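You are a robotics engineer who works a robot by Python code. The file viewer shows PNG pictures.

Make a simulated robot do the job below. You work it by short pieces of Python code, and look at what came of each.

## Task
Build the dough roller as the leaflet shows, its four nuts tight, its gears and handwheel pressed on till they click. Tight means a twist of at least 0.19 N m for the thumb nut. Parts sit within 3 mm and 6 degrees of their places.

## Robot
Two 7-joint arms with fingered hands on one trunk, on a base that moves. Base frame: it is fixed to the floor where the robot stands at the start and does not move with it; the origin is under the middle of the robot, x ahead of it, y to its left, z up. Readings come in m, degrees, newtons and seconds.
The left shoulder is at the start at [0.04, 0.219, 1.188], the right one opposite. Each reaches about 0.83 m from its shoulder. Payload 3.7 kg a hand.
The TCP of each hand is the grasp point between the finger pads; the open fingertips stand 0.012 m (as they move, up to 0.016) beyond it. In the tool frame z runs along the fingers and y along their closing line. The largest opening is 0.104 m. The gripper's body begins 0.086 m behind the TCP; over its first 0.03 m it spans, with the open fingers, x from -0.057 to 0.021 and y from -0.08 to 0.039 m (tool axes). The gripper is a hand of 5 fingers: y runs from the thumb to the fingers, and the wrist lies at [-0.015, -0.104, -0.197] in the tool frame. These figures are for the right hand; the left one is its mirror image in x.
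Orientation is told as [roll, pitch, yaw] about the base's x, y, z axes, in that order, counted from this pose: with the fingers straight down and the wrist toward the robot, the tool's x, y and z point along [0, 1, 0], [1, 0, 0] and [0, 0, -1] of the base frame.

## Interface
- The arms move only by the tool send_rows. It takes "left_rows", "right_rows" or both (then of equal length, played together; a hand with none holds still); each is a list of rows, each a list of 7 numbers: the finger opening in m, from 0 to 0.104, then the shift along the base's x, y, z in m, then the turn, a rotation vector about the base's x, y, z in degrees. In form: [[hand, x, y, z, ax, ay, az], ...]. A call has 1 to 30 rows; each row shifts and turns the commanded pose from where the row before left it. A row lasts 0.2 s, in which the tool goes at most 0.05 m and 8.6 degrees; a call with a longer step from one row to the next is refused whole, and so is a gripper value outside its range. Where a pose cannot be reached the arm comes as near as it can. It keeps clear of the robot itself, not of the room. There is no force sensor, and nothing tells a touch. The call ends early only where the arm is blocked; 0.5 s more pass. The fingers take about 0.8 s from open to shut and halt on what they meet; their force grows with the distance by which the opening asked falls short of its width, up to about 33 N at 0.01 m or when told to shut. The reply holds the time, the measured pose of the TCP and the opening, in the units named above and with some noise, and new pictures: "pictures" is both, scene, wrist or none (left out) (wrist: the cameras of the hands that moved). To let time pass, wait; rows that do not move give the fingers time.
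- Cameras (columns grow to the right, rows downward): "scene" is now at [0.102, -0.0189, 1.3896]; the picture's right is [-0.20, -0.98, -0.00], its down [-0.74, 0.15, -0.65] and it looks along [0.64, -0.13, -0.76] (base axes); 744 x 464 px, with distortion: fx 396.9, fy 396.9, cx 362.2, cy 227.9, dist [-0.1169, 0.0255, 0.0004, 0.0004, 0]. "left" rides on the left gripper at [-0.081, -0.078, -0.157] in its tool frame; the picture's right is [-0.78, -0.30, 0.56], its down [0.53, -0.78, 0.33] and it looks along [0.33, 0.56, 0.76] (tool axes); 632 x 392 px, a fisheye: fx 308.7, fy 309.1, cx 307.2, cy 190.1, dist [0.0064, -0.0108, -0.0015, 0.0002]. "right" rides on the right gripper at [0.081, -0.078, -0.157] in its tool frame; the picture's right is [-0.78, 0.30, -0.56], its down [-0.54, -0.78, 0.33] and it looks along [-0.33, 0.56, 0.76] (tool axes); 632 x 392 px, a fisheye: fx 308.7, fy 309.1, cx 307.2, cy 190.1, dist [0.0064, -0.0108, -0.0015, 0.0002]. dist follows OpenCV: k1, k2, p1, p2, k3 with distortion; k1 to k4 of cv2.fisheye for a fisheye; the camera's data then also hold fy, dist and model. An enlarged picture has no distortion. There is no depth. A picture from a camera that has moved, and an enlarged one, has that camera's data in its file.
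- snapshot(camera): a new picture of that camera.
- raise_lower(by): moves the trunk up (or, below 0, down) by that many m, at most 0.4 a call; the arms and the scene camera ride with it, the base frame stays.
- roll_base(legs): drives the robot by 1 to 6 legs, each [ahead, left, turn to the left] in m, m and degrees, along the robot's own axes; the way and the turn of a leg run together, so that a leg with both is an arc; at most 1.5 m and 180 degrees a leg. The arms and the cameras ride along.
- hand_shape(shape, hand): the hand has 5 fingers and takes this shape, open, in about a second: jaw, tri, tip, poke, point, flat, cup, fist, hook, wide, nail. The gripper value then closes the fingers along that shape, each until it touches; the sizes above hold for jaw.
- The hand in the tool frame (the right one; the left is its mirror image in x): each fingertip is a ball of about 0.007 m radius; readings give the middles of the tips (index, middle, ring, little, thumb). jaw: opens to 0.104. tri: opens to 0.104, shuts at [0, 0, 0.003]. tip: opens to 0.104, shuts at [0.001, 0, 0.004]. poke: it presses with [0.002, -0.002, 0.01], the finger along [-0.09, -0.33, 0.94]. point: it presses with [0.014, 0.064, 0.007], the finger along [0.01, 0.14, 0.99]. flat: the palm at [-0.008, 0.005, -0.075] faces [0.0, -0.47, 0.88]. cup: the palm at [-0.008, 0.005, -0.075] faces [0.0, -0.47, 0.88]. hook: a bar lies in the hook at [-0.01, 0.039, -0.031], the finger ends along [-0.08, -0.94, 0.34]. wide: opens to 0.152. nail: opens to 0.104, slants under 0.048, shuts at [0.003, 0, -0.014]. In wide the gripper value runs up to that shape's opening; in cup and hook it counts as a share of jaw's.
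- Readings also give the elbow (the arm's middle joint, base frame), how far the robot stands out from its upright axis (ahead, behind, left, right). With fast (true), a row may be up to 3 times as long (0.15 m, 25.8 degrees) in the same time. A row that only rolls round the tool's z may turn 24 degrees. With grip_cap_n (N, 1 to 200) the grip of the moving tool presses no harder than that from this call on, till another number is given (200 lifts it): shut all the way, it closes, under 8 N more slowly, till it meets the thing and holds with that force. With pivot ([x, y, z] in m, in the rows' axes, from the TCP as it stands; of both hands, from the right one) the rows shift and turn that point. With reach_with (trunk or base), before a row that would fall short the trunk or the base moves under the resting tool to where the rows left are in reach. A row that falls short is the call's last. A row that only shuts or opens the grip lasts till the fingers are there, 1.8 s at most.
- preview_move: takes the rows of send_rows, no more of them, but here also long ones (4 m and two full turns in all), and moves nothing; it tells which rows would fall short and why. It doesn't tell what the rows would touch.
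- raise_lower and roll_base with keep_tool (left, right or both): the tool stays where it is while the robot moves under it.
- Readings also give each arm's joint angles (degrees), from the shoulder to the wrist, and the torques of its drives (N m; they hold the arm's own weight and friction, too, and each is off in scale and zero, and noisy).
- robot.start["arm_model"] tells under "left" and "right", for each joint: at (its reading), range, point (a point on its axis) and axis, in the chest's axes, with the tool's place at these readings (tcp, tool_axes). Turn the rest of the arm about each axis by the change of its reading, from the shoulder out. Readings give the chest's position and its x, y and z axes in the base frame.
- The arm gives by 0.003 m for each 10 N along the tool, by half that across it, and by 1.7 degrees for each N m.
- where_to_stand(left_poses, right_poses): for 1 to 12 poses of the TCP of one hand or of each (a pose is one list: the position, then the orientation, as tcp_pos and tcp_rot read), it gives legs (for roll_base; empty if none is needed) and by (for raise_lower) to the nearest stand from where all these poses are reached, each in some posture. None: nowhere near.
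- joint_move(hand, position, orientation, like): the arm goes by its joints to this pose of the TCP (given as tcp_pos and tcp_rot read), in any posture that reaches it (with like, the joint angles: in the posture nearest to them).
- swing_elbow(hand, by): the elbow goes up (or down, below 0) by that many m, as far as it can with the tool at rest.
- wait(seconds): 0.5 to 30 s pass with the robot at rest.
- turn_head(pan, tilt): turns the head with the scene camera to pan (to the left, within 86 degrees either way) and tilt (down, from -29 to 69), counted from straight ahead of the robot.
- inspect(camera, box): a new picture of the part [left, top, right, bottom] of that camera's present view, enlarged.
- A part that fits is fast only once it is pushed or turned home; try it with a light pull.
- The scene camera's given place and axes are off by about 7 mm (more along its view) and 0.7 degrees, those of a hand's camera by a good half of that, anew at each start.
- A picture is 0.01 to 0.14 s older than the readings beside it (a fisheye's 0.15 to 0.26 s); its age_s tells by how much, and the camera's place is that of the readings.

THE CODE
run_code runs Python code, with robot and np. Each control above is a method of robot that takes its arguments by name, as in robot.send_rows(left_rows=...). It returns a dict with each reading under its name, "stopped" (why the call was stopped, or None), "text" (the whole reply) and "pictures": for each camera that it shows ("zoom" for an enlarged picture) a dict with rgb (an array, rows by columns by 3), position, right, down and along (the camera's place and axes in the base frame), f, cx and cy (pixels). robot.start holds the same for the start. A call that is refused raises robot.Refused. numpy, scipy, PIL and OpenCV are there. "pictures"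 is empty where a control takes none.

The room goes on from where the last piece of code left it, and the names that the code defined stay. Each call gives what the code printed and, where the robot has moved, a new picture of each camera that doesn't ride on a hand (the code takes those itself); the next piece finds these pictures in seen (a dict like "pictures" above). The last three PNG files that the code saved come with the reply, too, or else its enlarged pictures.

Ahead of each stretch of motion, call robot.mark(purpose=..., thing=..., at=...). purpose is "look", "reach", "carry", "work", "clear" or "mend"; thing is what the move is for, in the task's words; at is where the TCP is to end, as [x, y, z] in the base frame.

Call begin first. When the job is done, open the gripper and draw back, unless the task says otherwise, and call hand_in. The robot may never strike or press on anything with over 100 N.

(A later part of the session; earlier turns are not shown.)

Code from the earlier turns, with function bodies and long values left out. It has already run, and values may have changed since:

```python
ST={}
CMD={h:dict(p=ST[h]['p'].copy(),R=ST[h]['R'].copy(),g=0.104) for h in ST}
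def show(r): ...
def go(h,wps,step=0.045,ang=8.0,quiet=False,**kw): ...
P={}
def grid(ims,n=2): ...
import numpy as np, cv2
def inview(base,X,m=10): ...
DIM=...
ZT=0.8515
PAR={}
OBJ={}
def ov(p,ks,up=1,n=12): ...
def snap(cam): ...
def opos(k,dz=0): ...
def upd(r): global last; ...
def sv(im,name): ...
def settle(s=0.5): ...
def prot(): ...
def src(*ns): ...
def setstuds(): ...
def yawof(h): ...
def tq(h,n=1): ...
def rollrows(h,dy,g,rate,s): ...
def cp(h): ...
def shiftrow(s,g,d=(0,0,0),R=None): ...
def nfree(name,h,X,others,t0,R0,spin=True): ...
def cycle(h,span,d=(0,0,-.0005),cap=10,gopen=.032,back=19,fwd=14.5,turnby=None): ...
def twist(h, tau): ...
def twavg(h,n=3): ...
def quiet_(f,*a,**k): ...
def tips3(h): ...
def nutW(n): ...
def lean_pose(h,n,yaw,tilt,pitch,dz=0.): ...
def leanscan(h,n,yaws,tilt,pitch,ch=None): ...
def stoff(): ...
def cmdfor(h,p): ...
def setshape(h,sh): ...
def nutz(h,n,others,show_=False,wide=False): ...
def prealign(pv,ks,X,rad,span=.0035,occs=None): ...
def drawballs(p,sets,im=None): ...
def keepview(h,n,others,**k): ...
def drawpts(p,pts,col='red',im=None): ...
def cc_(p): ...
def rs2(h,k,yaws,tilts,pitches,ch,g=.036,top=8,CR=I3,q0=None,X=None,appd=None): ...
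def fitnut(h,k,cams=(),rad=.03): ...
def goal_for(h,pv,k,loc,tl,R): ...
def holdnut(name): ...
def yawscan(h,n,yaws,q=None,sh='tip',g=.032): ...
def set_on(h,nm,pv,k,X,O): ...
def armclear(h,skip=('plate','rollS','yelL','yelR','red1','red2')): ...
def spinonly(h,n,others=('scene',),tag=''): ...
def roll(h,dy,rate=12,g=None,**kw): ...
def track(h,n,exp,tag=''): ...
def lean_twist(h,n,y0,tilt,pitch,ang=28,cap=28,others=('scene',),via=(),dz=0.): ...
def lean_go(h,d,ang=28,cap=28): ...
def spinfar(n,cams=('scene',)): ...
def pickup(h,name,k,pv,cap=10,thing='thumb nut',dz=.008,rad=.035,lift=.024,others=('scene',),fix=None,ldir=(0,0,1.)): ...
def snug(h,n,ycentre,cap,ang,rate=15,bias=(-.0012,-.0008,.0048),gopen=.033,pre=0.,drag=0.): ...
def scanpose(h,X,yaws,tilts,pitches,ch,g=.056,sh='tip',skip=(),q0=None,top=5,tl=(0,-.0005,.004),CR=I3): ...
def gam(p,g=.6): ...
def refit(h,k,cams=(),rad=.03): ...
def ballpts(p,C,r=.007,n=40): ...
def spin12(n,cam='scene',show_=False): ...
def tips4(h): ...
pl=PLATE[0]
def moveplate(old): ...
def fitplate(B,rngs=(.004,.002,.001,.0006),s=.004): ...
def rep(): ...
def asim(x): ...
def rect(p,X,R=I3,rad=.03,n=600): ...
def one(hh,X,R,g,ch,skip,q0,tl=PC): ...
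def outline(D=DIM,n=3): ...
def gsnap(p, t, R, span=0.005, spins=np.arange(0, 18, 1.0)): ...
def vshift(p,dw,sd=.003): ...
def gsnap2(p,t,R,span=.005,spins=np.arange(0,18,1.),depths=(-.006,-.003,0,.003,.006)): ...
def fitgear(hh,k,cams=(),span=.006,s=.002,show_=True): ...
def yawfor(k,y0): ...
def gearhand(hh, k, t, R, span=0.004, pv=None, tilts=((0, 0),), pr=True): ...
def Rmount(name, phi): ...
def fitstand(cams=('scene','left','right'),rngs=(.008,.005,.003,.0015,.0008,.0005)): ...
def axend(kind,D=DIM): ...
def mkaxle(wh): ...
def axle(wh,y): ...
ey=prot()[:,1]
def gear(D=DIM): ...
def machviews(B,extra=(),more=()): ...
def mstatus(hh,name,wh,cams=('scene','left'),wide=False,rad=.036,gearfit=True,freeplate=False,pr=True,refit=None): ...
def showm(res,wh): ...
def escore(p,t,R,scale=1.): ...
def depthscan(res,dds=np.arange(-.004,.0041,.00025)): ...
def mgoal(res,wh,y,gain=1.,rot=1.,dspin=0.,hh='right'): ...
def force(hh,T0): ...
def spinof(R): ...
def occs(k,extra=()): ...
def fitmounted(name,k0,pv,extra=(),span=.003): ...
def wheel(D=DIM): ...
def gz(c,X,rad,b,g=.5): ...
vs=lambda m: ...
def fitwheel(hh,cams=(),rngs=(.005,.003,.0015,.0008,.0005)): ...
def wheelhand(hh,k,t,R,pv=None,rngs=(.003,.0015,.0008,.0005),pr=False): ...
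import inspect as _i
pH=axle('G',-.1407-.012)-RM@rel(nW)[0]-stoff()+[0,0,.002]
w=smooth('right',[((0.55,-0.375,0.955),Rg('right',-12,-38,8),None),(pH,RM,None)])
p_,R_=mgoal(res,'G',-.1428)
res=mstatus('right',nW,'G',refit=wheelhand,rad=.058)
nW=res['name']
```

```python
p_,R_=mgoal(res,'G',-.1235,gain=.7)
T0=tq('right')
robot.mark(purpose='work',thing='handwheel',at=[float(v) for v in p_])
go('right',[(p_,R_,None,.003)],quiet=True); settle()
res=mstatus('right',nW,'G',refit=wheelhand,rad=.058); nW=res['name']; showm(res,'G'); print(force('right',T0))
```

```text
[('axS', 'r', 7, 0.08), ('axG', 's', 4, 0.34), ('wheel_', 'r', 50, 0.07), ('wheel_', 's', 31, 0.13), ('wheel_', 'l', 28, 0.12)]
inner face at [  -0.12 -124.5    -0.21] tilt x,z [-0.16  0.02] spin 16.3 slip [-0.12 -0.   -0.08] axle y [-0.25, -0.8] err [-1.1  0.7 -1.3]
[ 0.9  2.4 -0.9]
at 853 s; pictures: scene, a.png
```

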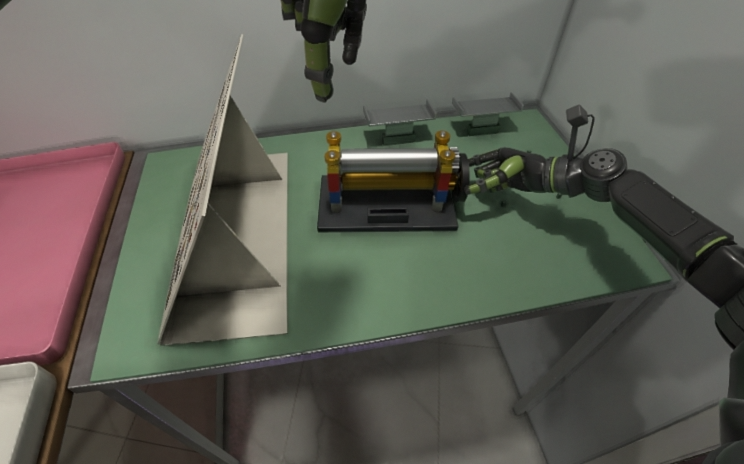

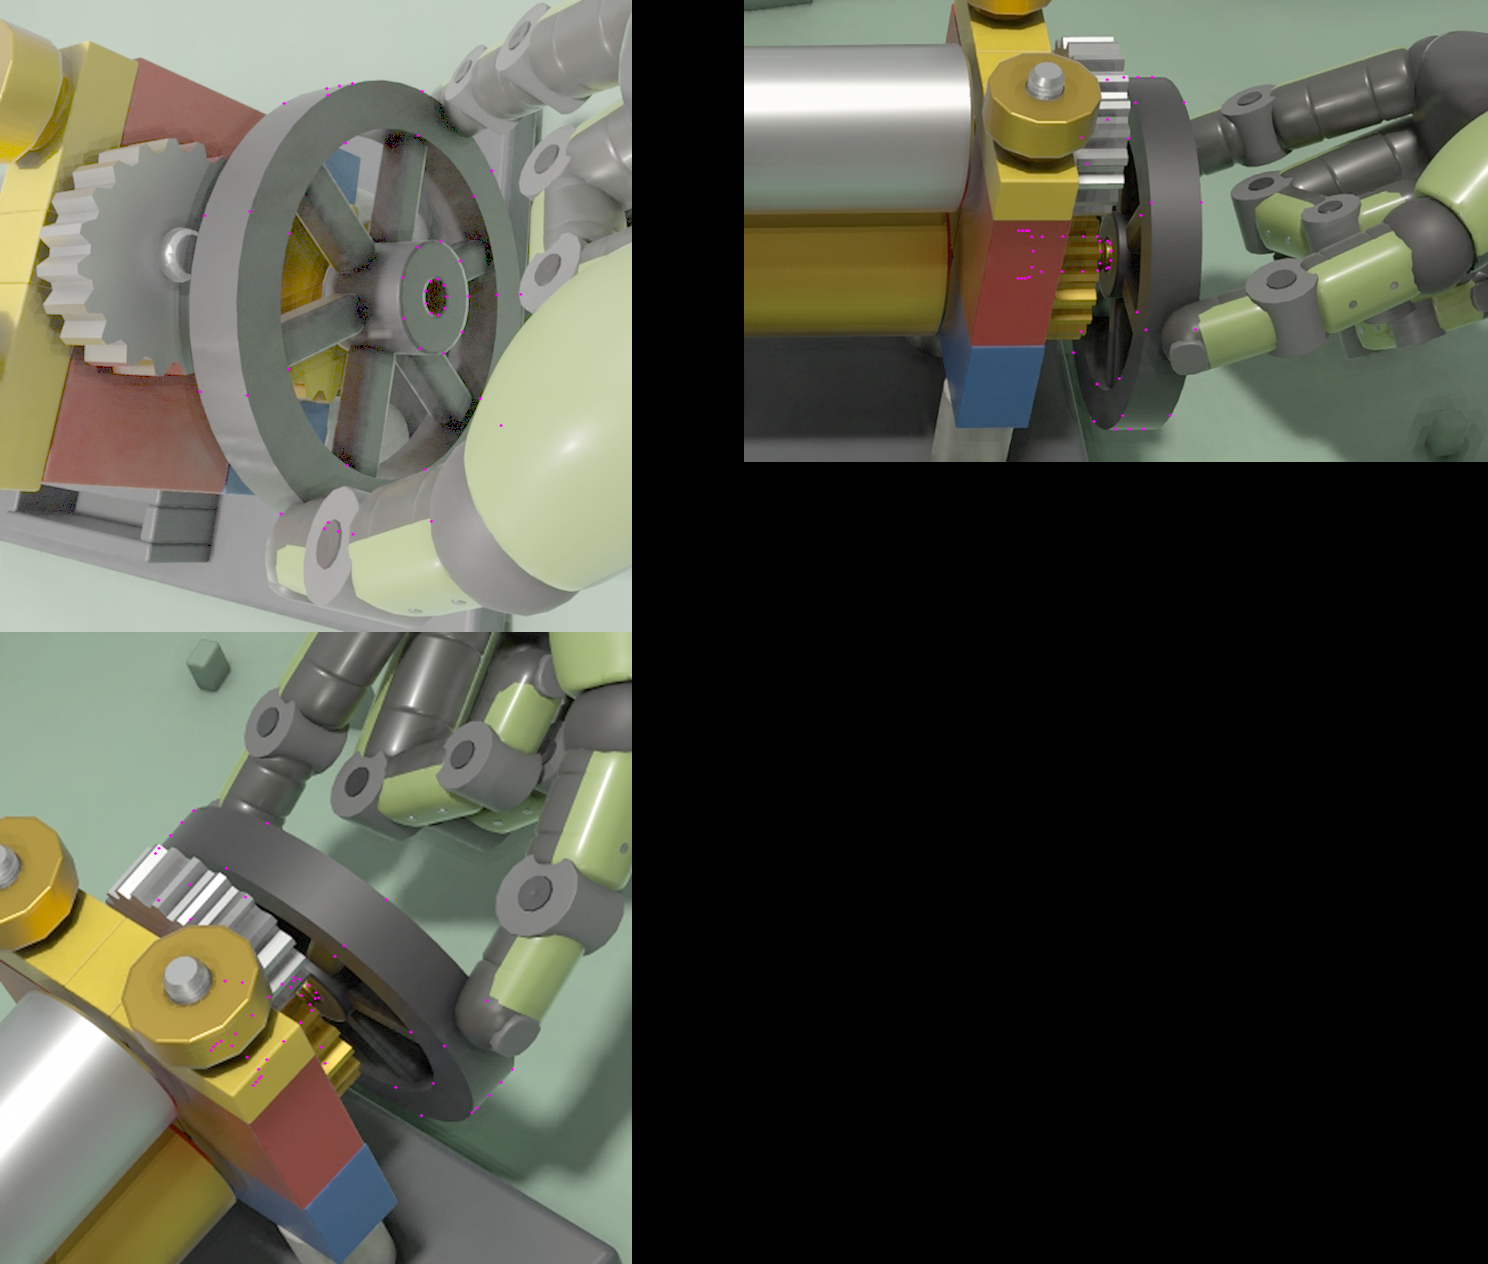

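```python
T0=tq('right'); pS=CMD['right']['p'].copy()
p_=pS+ey*.0135
robot.mark(purpose='work',thing='handwheel',at=[float(v) for v in p_])
go('right',[(pS+ey*.004,None,None,.002),(p_,None,None,.0014)],quiet=True,grip_cap_n=20); settle()
print(force('right',T0))
res=mstatus('right',nW,'G',refit=wheelhand,rad=.058); nW=res['name']; showm(res,'G'); print(force('right',T0), ST['right'])
```

```text
[ 1.3 11.9 -1.8]
[('axS', 'r', 5, 0.12), ('wheel_', 'r', 48, 0.06), ('wheel_', 's', 26, 0.12), ('wheel_', 'l', 23, 0.11)]
inner face at [  -0.05 -121.78   -0.08] tilt x,z [ 0.11 -0.11] spin 16.2 slip [-2.07 -0.9  -1.55] axle y [-0.25, -0.76] err [-0.3 -8.2  0.7]
[ 1.3 11.9 -1.8] {'p': array([ 0.5957, -0.2909,  0.9274]), 'R': array([[ 0.3507,  0.9334,  0.0764],
       [ 0.2724, -0.1797,  0.9452],
       [ 0.896 , -0.3107, -0.3173]]), 'g': 0.0865, 'tips': array([[-0.0011,  0.0469,  0.0052],
       [-0.0078, -0.0021, -0.0594],
       [-0.0243, -0.0036, -0.0659],
       [-0.0375, -0.0048, -0.0707],
       [-0.0027, -0.0485,  0.0032]])}
at 855 s; pictures: scene, a.png
```

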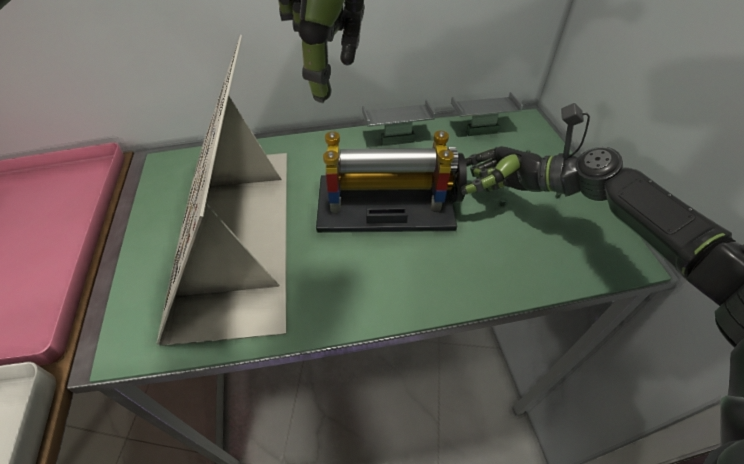

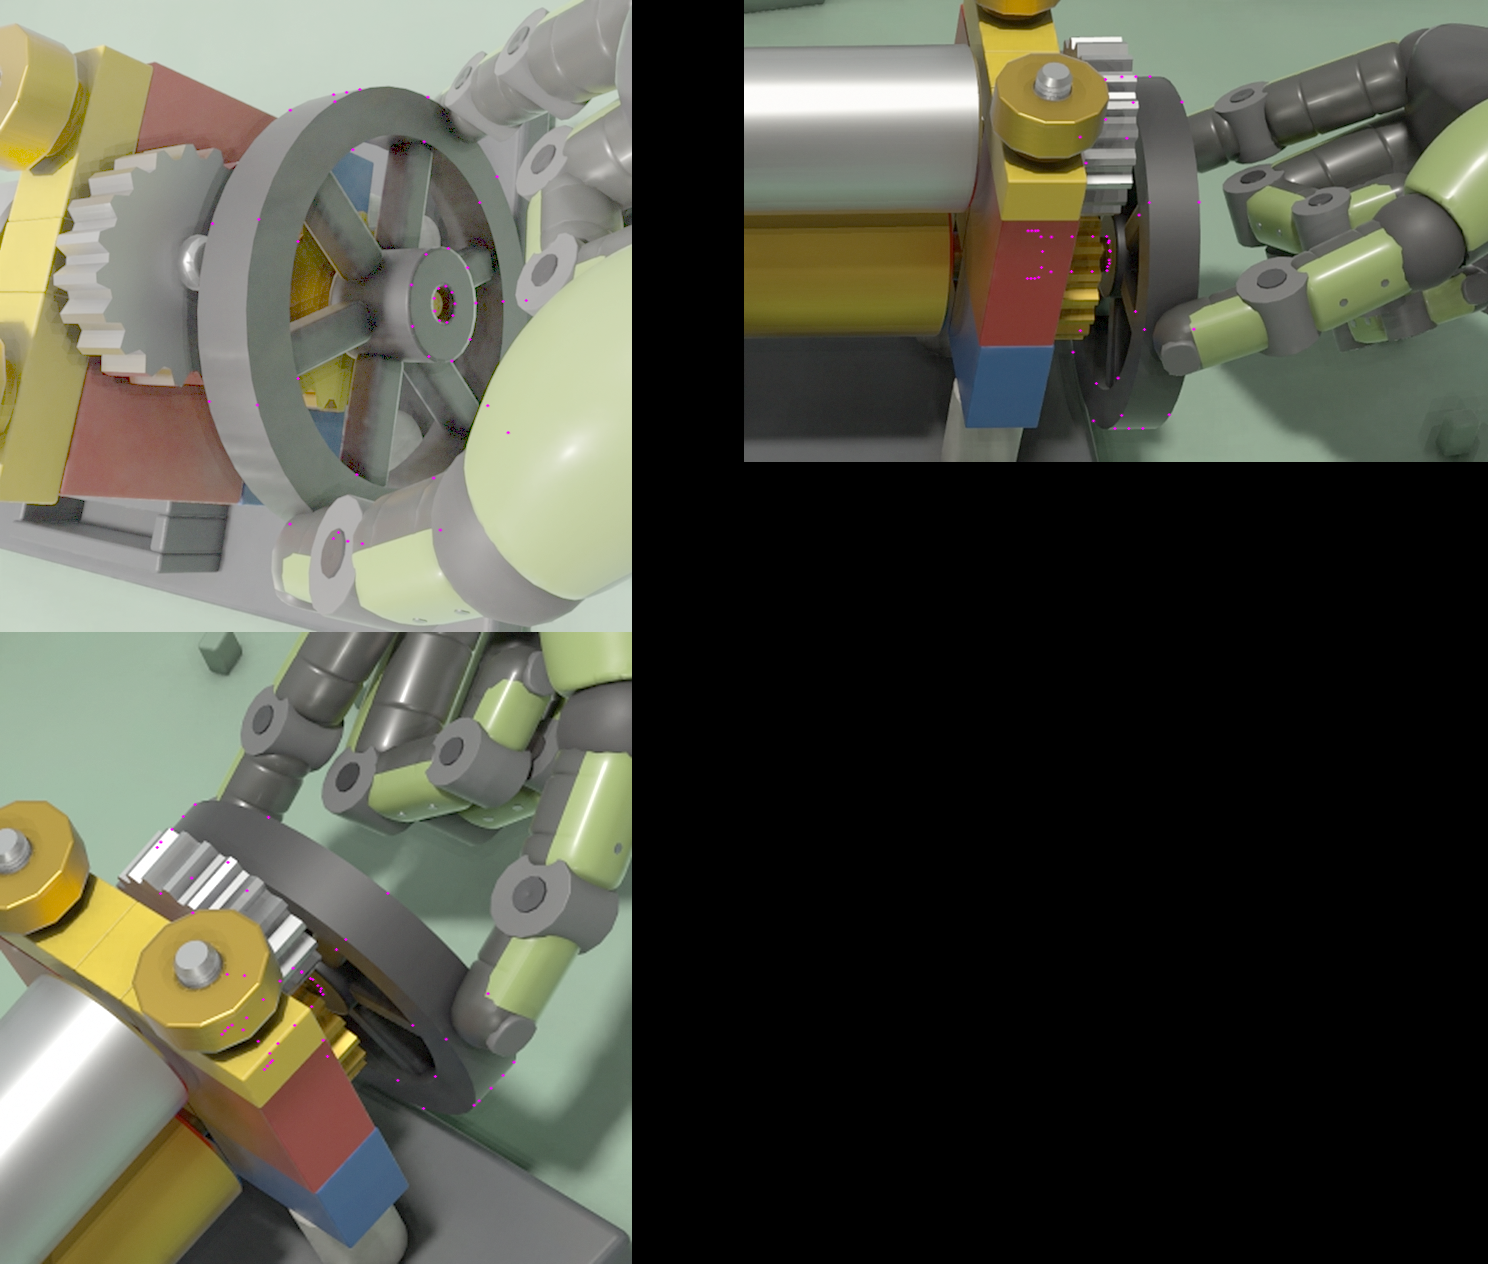

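```python
ims=[]
for c in('scene','left','right'):
    b=snap(c); ims.append(gz(c,axle('G',-.123 if c!='right' else -.141),.02,b)['rgb'])
sv(grid(ims,2),'a.png')
```

```text
at 855 s; pictures: a.png
```

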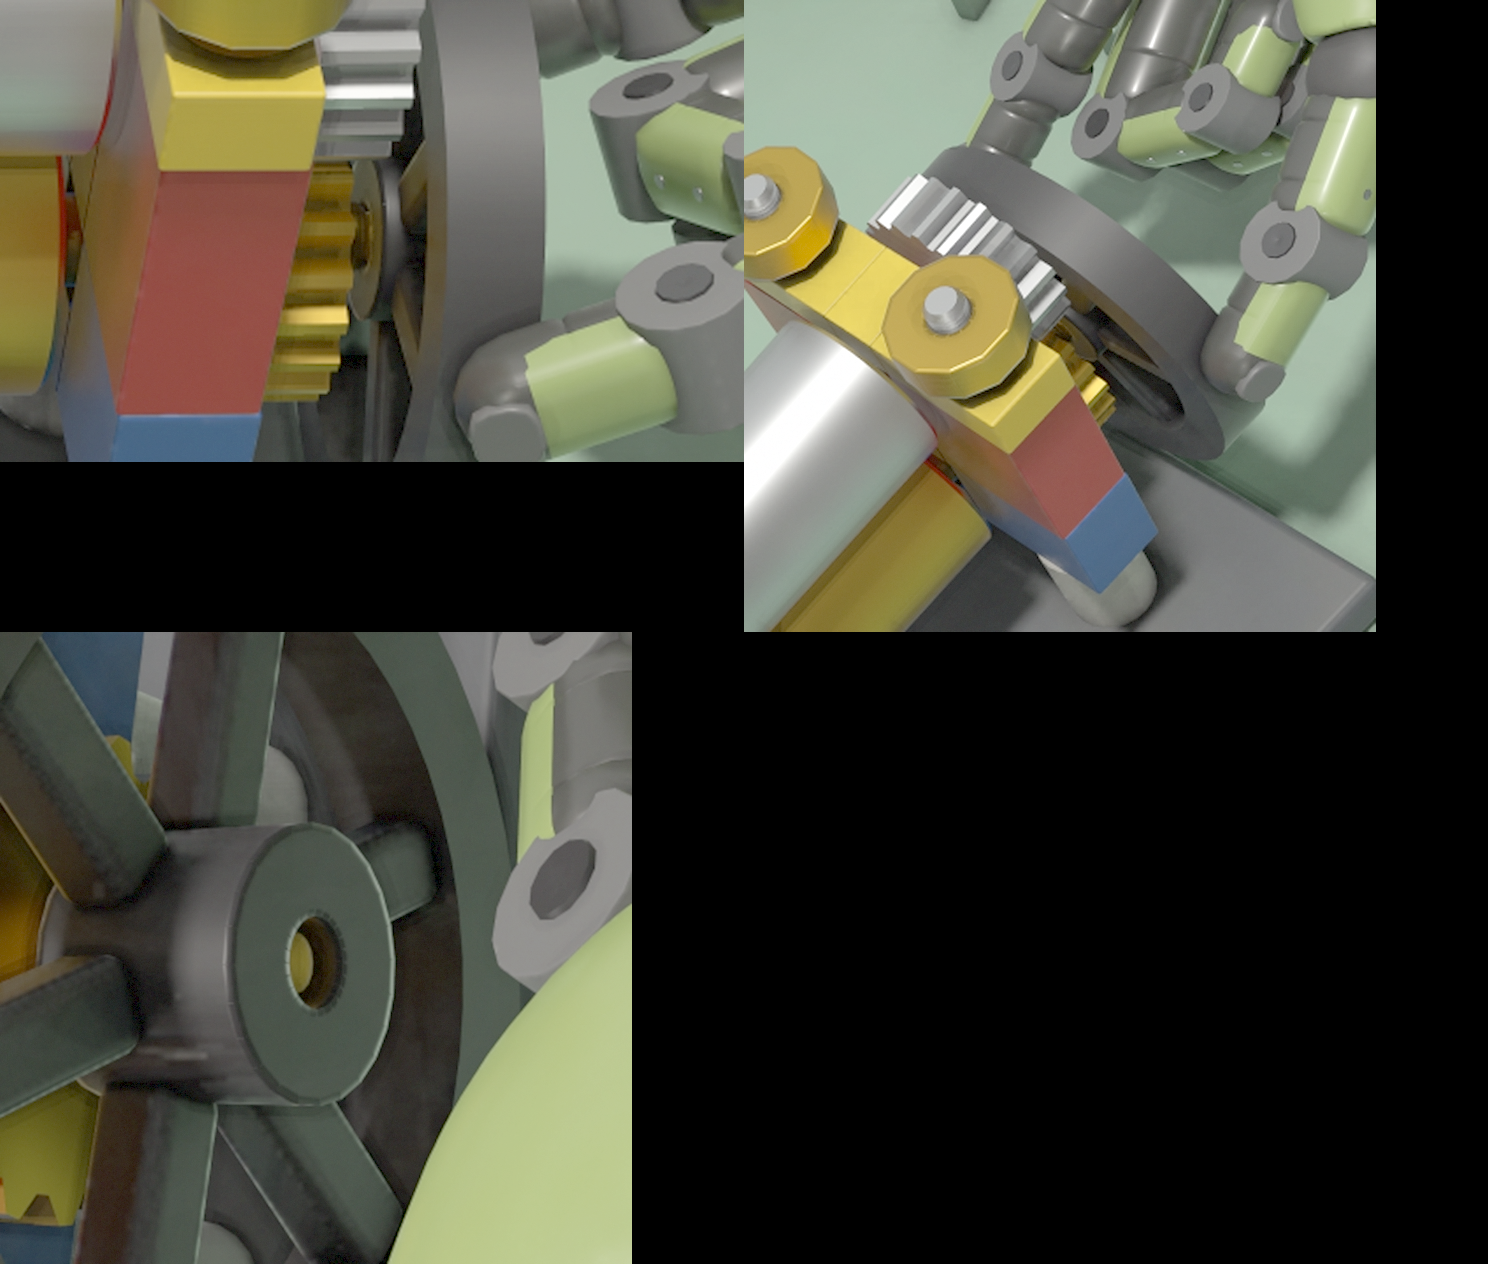

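```python
p_=CMD['right']['p']+ey*.003
robot.mark(purpose='work',thing='handwheel',at=[float(v) for v in p_])
go('right',[(p_,None,None,.0015)],quiet=True,grip_cap_n=20); settle()
res=mstatus('right',nW,'G',refit=wheelhand,rad=.058,freeplate=True); nW=res['name']; print(force('right',T0))
ims=[]
for c in('scene','right'):
    b=snap(c); ims.append(gz(c,axle('G',-.123 if c!='right' else -.141),.02,b)['rgb'])
sv(grid(ims,2),'a.png')
```

```text
plate moved [-0.61 -0.07  0.05]
[('axS', 'r', 5, 0.1), ('wheel_', 'r', 49, 0.06), ('wheel_', 's', 27, 0.1), ('wheel_', 'l', 23, 0.15)]
inner face at [  -0.15 -121.8    -0.05] tilt x,z [ 0.07 -0.09] spin 16.2 slip [-0.53 -0.01 -0.4 ] axle y [-0.25, -0.72] err [ -0.2 -11.3  -0.3]
[ 2.5 16.1 -2.1]
at 856 s; pictures: scene, a.png
```

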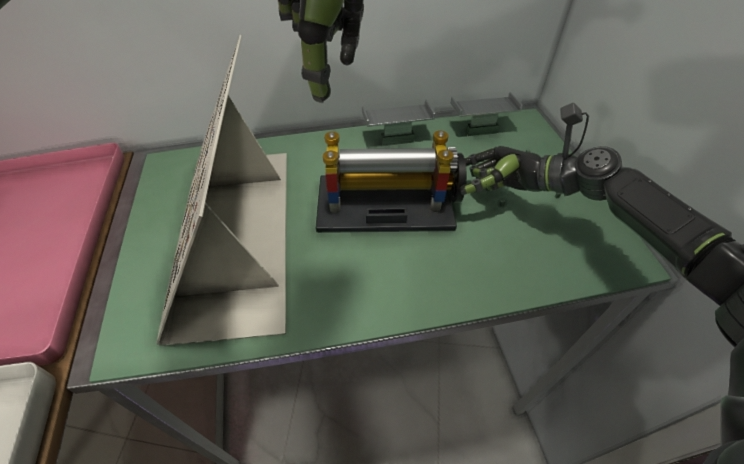

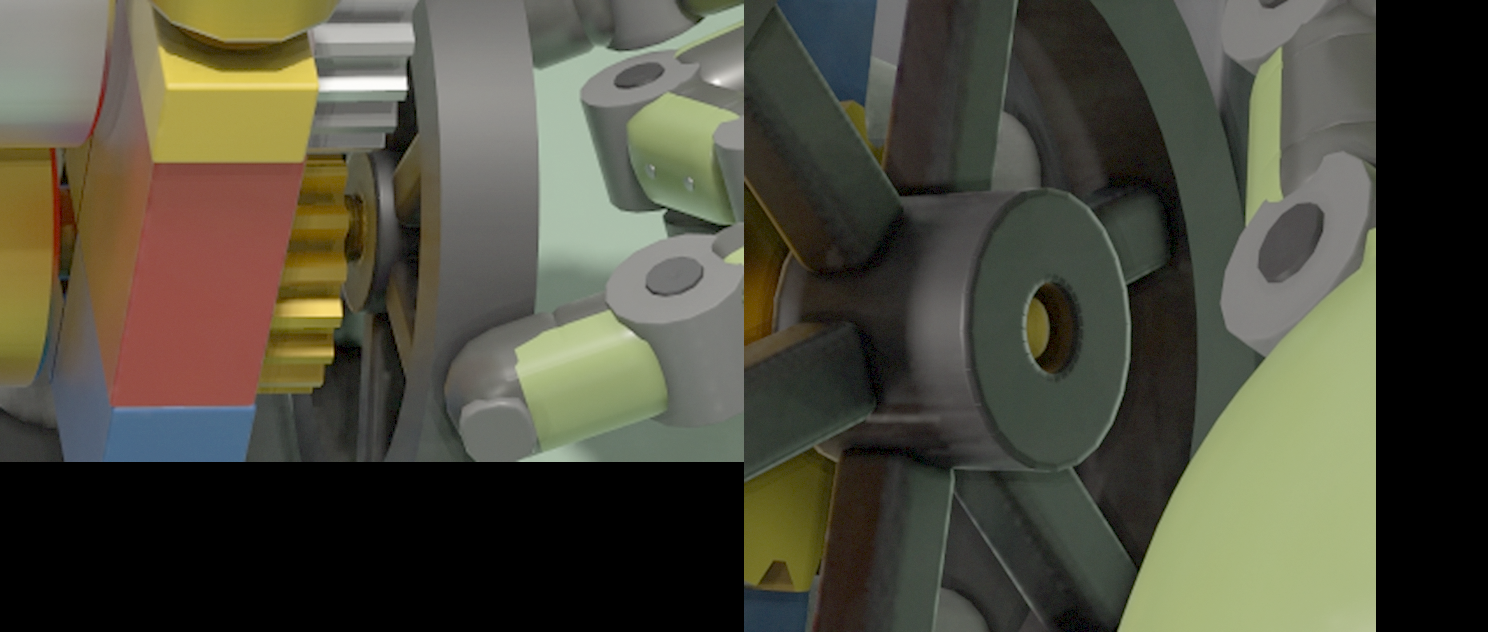

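```python
p_=CMD['right']['p']-ey*.020
robot.mark(purpose='work',thing='handwheel',at=[float(v) for v in p_])
go('right',[(p_+ey*.008,None,None,.004),(p_,None,None,.002)],quiet=True,grip_cap_n=14); settle()
res=mstatus('right',nW,'G',refit=wheelhand,rad=.058); nW=res['name']; print(force('right',T0))
ims=[]
for c in('scene','right'):
    b=snap(c); ims.append(gz(c,axle('G',-.123 if c!='right' else -.141),.02,b)['rgb'])
sv(grid(ims,2),'a.png')
```

```text
[('axS', 'r', 7, 0.1), ('axG', 's', 4, 0.11), ('wheel_', 'r', 49, 0.08), ('wheel_', 's', 35, 0.06), ('wheel_', 'l', 29, 0.1)]
inner face at [  -0.47 -123.75    0.01] tilt x,z [-0.1 -0.1] spin 16.3 slip [3.04 0.71 2.57] axle y [-0.14, -0.75] err [-2.   5.3 -1.3]
[-0.5 -6.5  1.6]
at 859 s; pictures: scene, a.png
```

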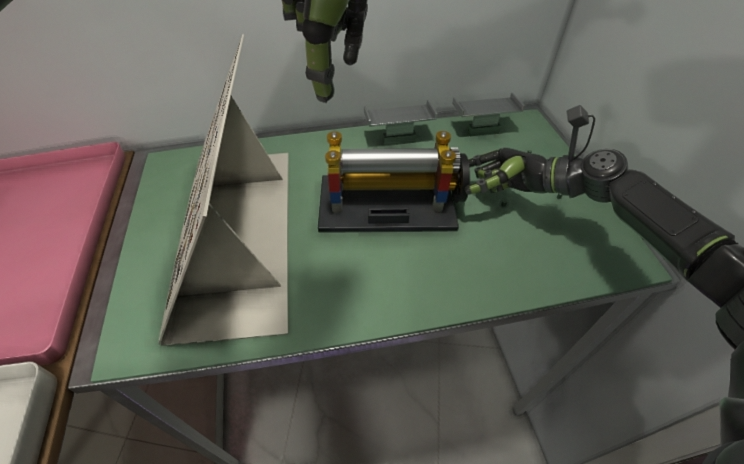

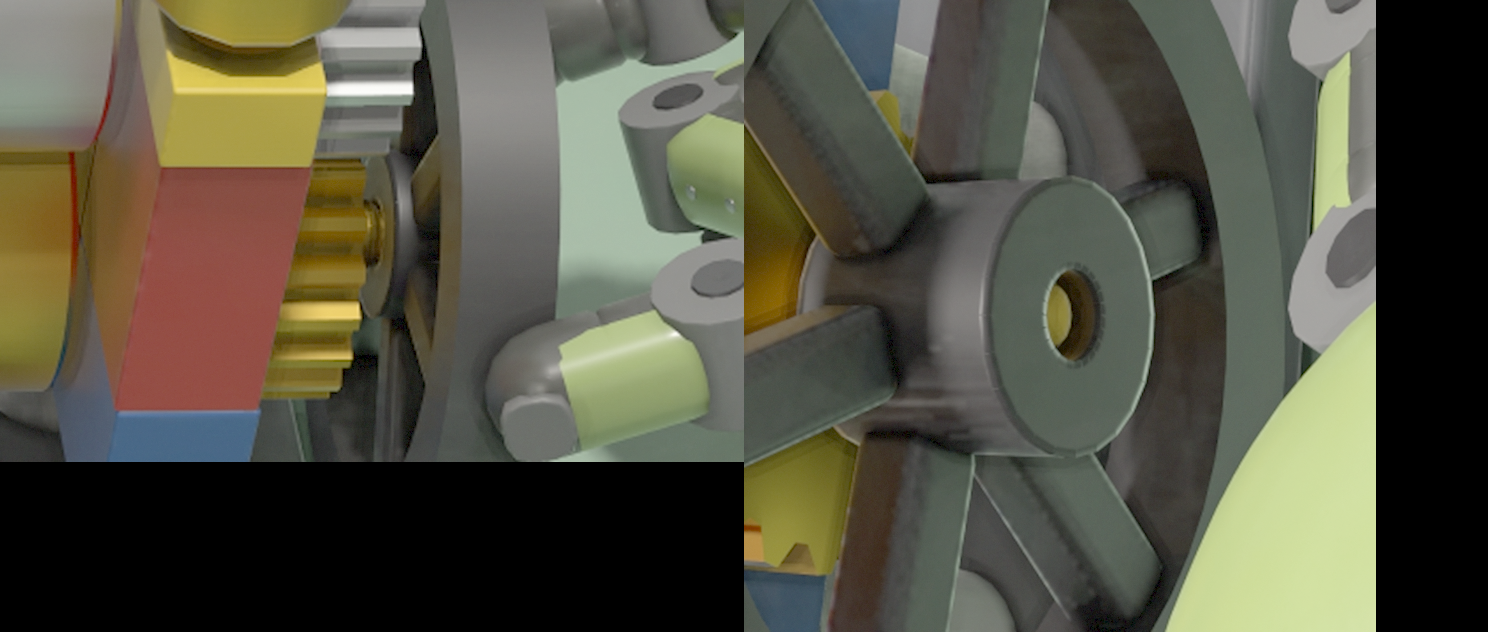

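```python
print(P.keys(), {k:(type(v), getattr(v,'shape',None)) for k,v in P.items()})
print({k:(round(DIM[k]*1000,2) if abs(DIM[k])<1 else DIM[k]) for k in ['tz','tl','tw','tt','lip','lw','tabl','tabw','to','tabh']})
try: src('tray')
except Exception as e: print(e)
print({k:v for k,v in PAR.items() if k.startswith('tray') or k.startswith('d.t')})
print([k for k in OBJ if 'tray' in k or 'slot' in k or 'plate' in k])
b=snap('scene'); ims=[gz('scene',np.array([.809,y,ZT+.05]),.095,b,g=.7)['rgb'] for y in(-.232,-.432)]
sv(grid(ims,2),'a.png')
```

```text
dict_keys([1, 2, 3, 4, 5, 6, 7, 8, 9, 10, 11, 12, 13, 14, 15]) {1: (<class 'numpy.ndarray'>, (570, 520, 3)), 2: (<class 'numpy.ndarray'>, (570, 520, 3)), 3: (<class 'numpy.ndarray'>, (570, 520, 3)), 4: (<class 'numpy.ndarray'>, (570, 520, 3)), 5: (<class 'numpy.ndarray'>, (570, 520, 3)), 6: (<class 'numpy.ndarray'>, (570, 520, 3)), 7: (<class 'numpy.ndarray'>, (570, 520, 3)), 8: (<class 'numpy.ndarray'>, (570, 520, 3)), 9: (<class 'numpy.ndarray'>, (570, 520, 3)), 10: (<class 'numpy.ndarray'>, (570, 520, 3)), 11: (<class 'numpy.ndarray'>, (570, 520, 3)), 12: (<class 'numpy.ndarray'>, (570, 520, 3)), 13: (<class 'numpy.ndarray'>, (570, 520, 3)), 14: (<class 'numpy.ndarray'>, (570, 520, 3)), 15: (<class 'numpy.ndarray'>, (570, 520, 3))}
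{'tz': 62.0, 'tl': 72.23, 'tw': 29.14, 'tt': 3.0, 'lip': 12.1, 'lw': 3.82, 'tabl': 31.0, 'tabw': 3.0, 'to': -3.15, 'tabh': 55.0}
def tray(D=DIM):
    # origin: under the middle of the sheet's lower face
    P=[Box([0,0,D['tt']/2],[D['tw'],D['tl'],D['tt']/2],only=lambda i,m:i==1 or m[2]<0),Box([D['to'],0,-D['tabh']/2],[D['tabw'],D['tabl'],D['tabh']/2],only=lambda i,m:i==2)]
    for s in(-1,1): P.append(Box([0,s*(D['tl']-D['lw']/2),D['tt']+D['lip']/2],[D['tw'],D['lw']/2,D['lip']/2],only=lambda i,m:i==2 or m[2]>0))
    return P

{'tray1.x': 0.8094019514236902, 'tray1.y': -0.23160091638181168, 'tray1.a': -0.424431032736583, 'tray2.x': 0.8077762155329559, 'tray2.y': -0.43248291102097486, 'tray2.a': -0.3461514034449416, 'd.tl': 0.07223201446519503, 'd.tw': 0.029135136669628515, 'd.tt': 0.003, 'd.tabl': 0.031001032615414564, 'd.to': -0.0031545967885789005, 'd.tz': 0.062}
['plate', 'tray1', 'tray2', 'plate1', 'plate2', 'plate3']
at 859 s; pictures: a.png
```

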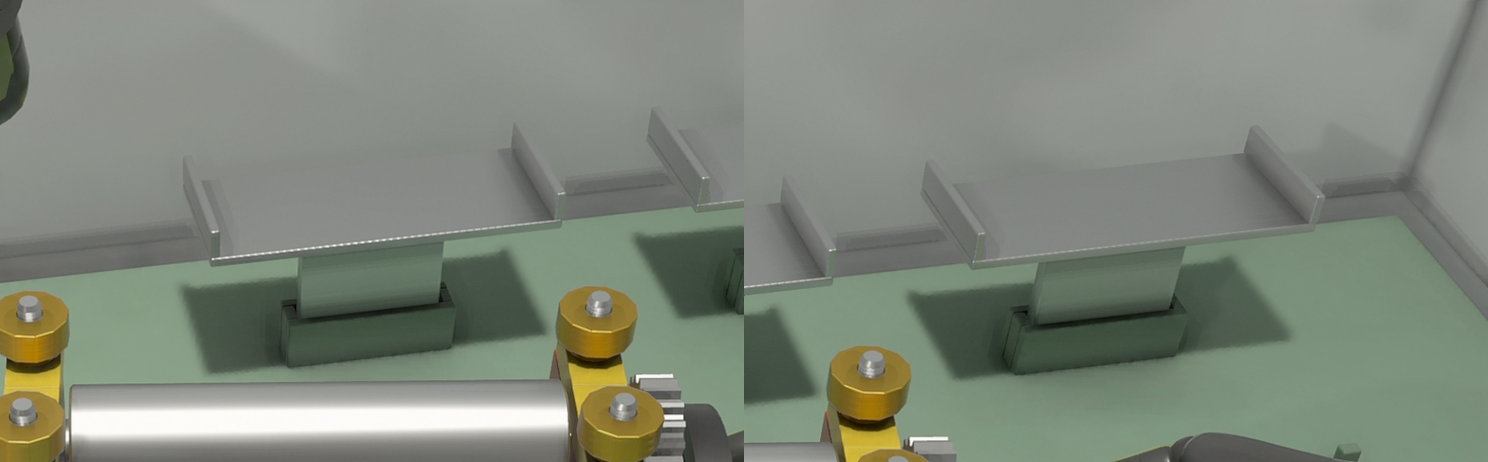

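```python
import cv2
up=lambda a:cv2.resize(a,None,fx=1.4,fy=1.4,interpolation=cv2.INTER_CUBIC)
sv(grid([up(P[k]) for k in(12,13,14,15)],2),'a.png')
sv(grid([up(P[k]) for k in(1,2,11,3)],2),'b.png')
```

```text
at 859 s; pictures: a.png, b.png
```

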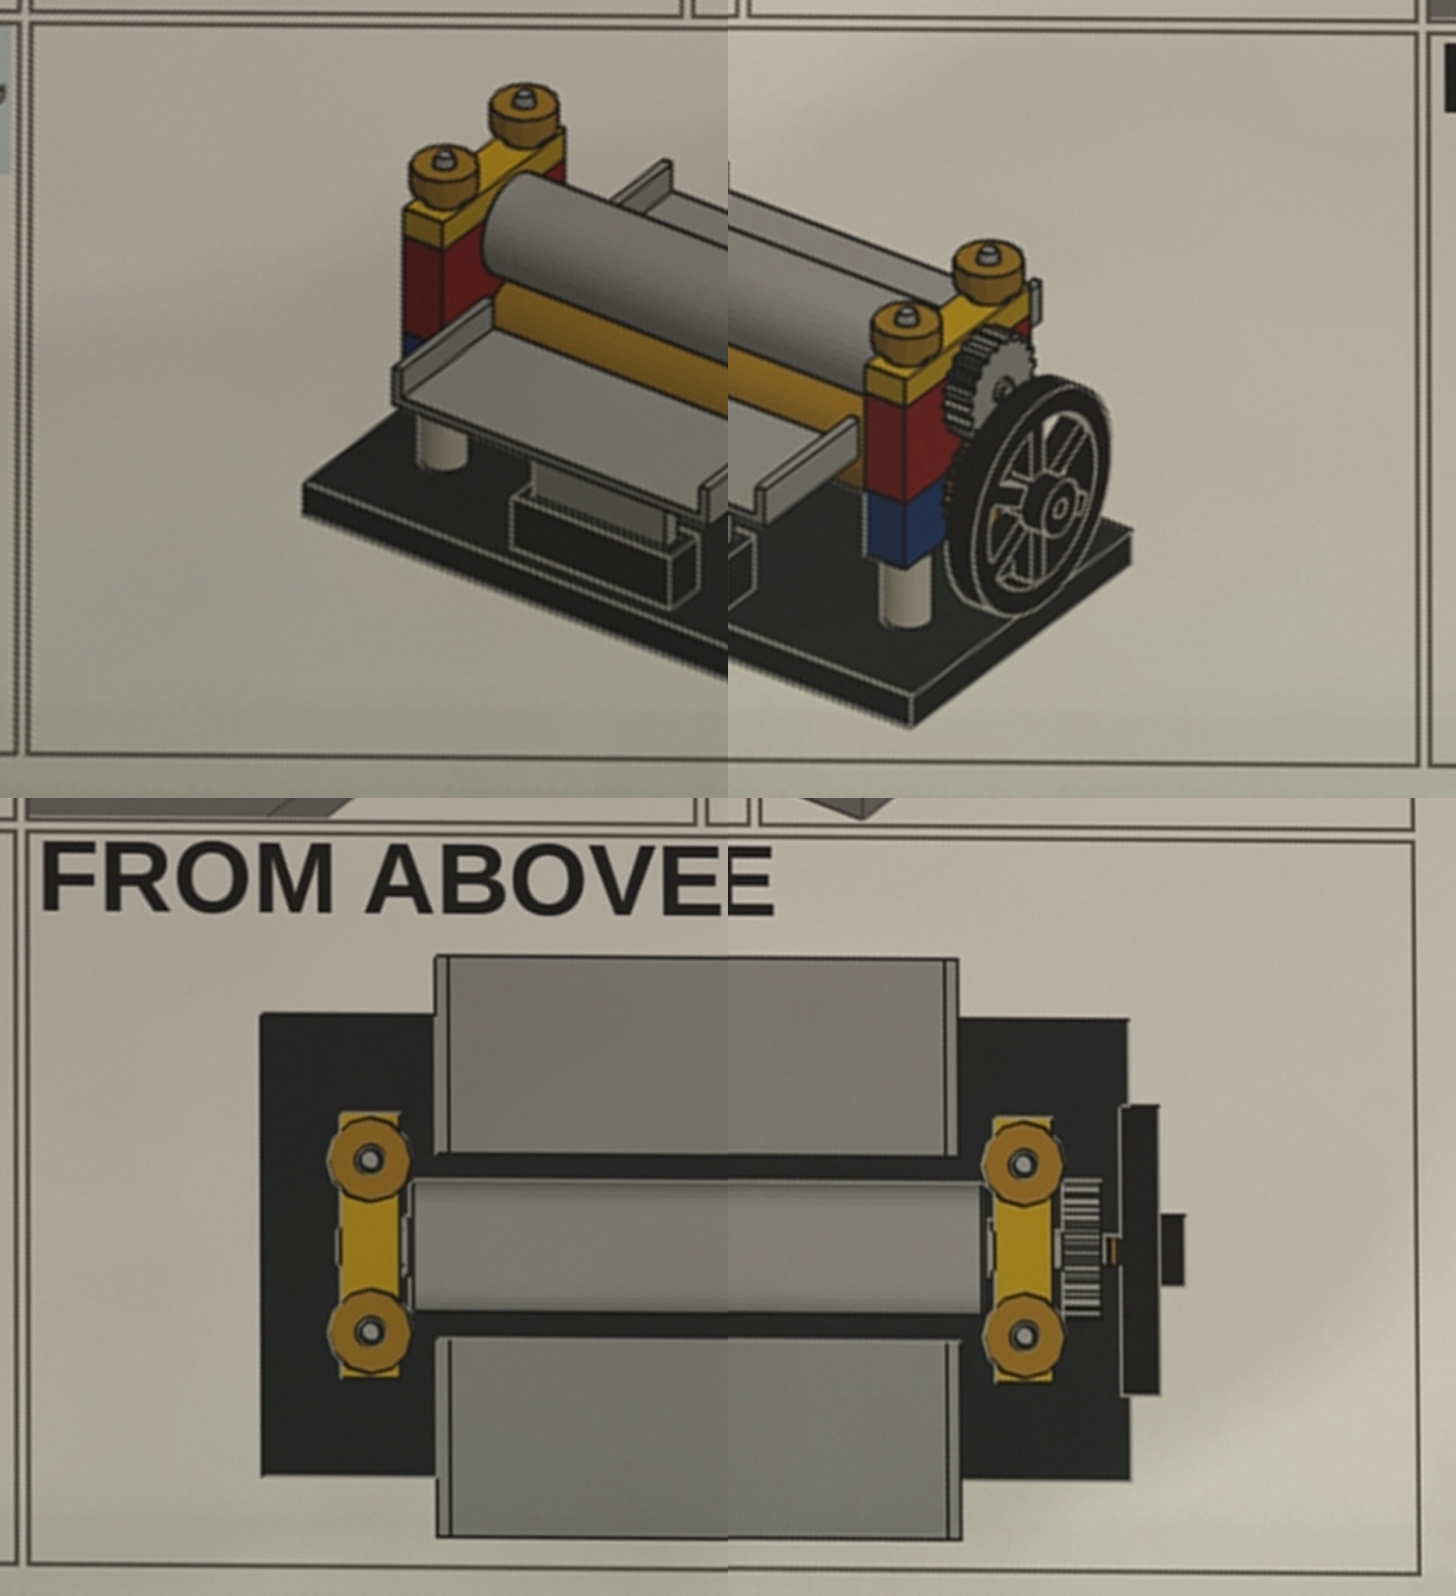

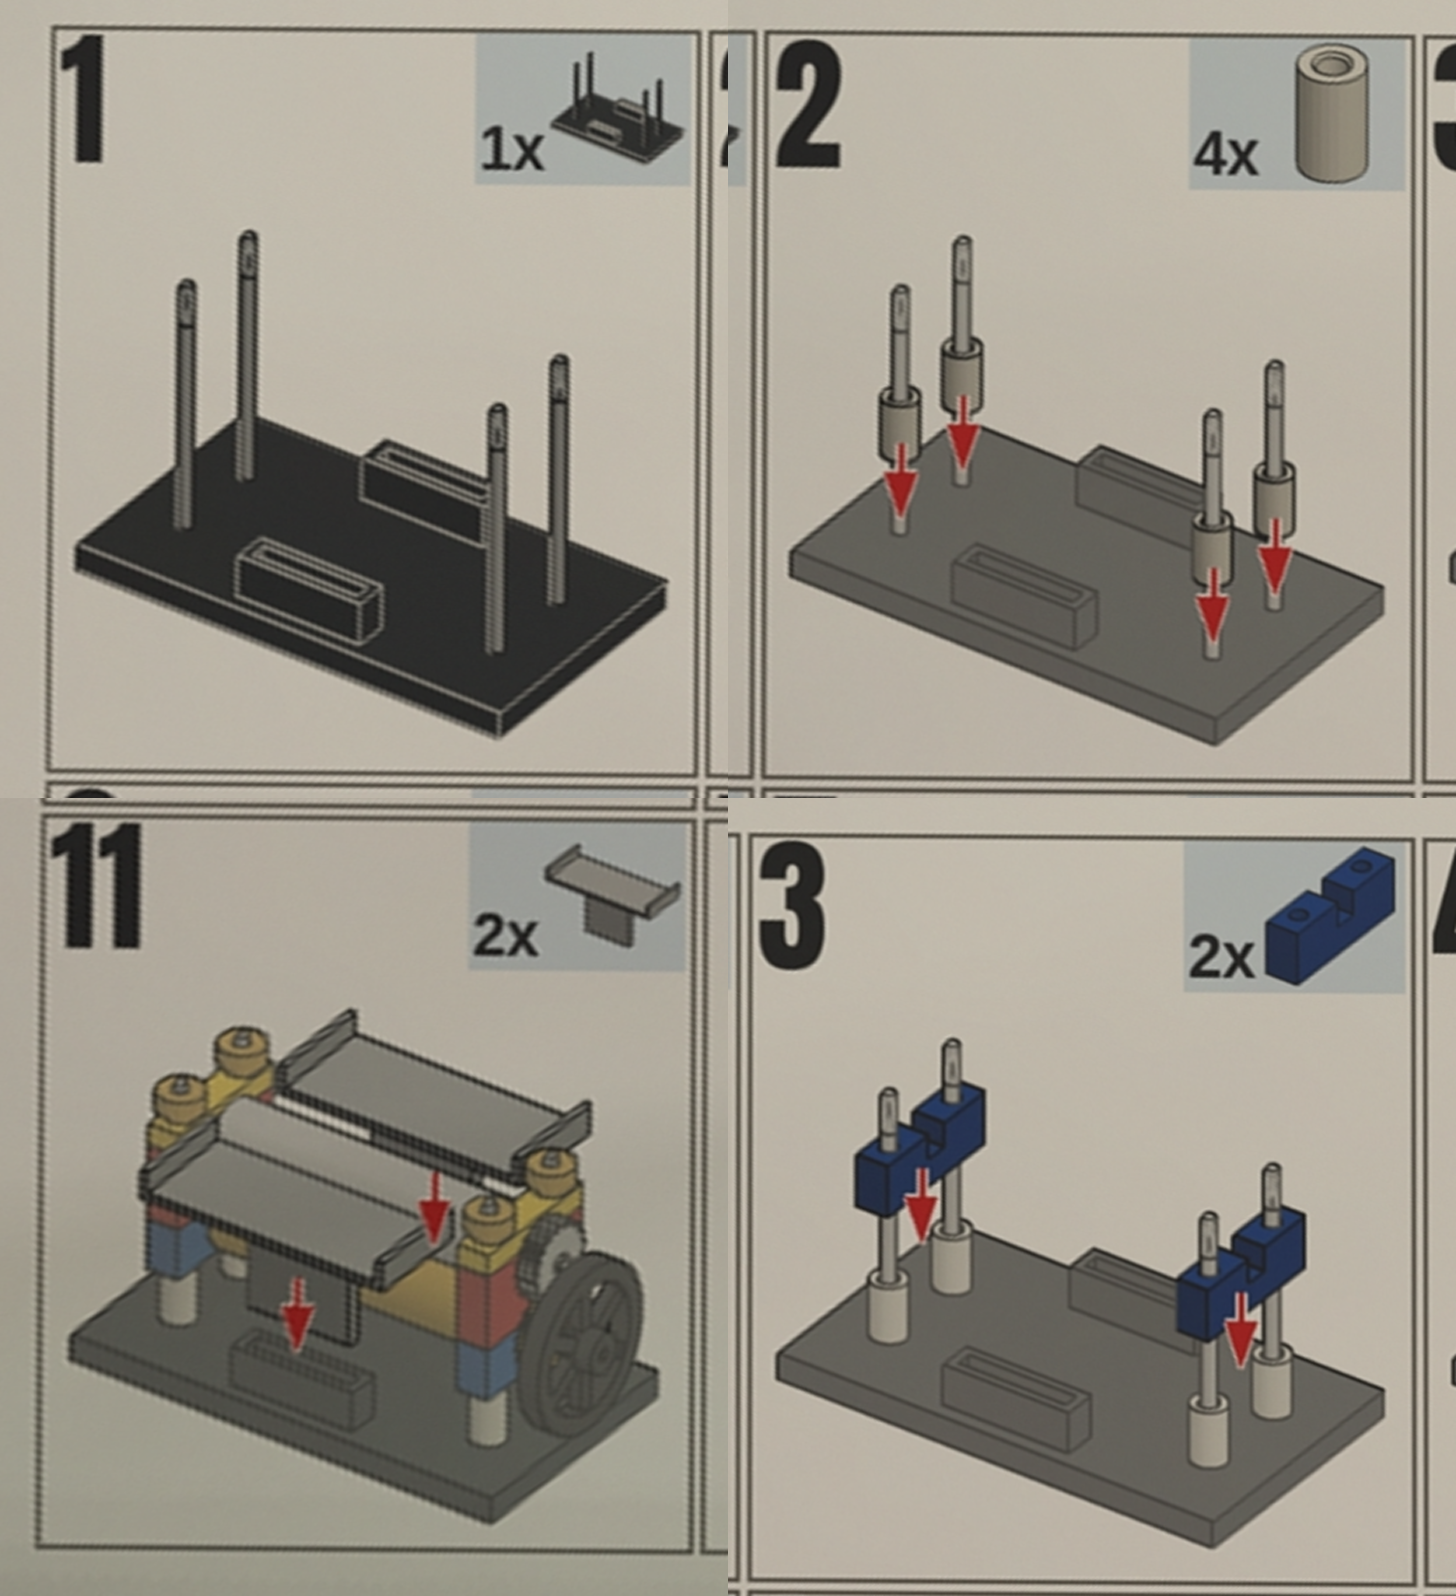

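```python
B={c:snap(c) for c in('scene','left','right')}
sv(grid([gam(B[c],.7)['rgb'] for c in B],2),'a.png')
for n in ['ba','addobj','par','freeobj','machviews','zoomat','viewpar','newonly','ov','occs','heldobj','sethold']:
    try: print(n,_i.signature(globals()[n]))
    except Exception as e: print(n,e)
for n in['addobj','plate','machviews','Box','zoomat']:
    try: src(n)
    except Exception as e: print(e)
print({k:round(v*1000,2) for k,v in DIM.items() if k.startswith(('s','p'))})
```

```text
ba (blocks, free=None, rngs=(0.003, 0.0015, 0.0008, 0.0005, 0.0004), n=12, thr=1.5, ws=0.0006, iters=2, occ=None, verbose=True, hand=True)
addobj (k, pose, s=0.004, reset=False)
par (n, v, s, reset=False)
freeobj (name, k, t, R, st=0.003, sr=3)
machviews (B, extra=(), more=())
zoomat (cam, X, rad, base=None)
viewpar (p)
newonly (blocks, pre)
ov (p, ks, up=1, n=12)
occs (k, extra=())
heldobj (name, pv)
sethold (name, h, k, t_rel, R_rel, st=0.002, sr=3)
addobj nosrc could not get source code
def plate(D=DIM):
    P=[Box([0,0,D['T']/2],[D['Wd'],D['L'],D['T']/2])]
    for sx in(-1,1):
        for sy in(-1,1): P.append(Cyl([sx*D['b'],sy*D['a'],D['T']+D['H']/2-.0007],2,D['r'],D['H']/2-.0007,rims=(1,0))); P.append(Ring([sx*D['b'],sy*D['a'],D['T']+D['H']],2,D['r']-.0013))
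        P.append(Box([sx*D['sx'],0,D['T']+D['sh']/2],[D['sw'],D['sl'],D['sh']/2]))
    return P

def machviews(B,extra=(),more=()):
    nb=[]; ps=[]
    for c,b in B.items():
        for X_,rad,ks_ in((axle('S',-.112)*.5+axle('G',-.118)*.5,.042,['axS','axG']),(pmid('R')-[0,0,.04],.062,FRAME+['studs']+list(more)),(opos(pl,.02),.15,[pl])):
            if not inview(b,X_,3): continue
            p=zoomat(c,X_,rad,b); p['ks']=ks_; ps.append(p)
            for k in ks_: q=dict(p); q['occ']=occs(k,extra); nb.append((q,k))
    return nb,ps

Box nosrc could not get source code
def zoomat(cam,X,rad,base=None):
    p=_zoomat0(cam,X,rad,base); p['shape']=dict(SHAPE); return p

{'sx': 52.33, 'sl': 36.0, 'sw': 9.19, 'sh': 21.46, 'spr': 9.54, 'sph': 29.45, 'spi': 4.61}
at 859 s; pictures: a.png
```

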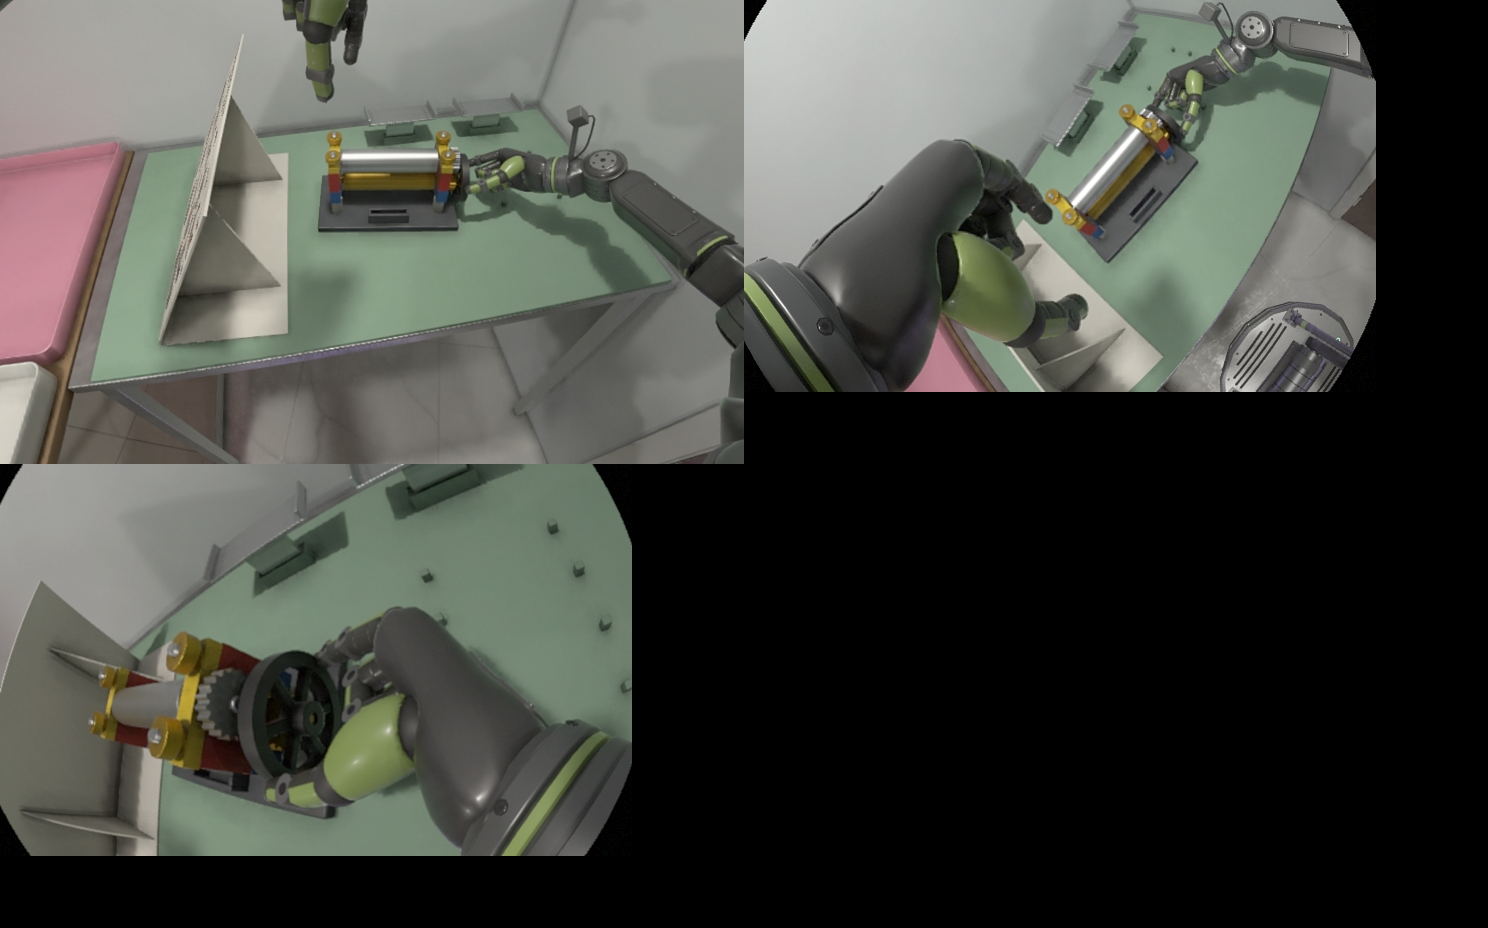

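```python
TP=[]
for k in('tray1','tray2'):
    for c in B:
        X=opos(k,-.02)
        if inview(B[c],X,3):
            p=gz(c,X,.085,B[c],g=.6); p['ks']=[k]; p['occ']=[]; TP.append((p,k))
sv(grid([ov(p,[k],n=10) for p,k in TP if k=='tray1'],2),'a.png')
sv(grid([ov(p,[k],n=10) for p,k in TP if k=='tray2'],2),'b.png')
Xs=opos(pl,.03)+prot()@np.array([-.0524,0,0])
SP=[gz(c,Xs,.045,B[c],g=.45) for c in B]
sv(grid([ov(p,[pl],n=10) for p in SP],2),'c.png')
print(OBJ['tray1'])
```

```text
(<function addobj.<locals>.f at 0x7fcd130b77e0>, ['tray1.x', 'tray1.y', 'tray1.a', 'ZT', 'd.tw', 'd.tt', 'd.tabl', 'd.lip', 'd.tl', 'd.to', 'd.tabw', 'd.lw', 'd.tz', 'd.tabh'])
at 859 s; pictures: a.png, b.png, c.png
```

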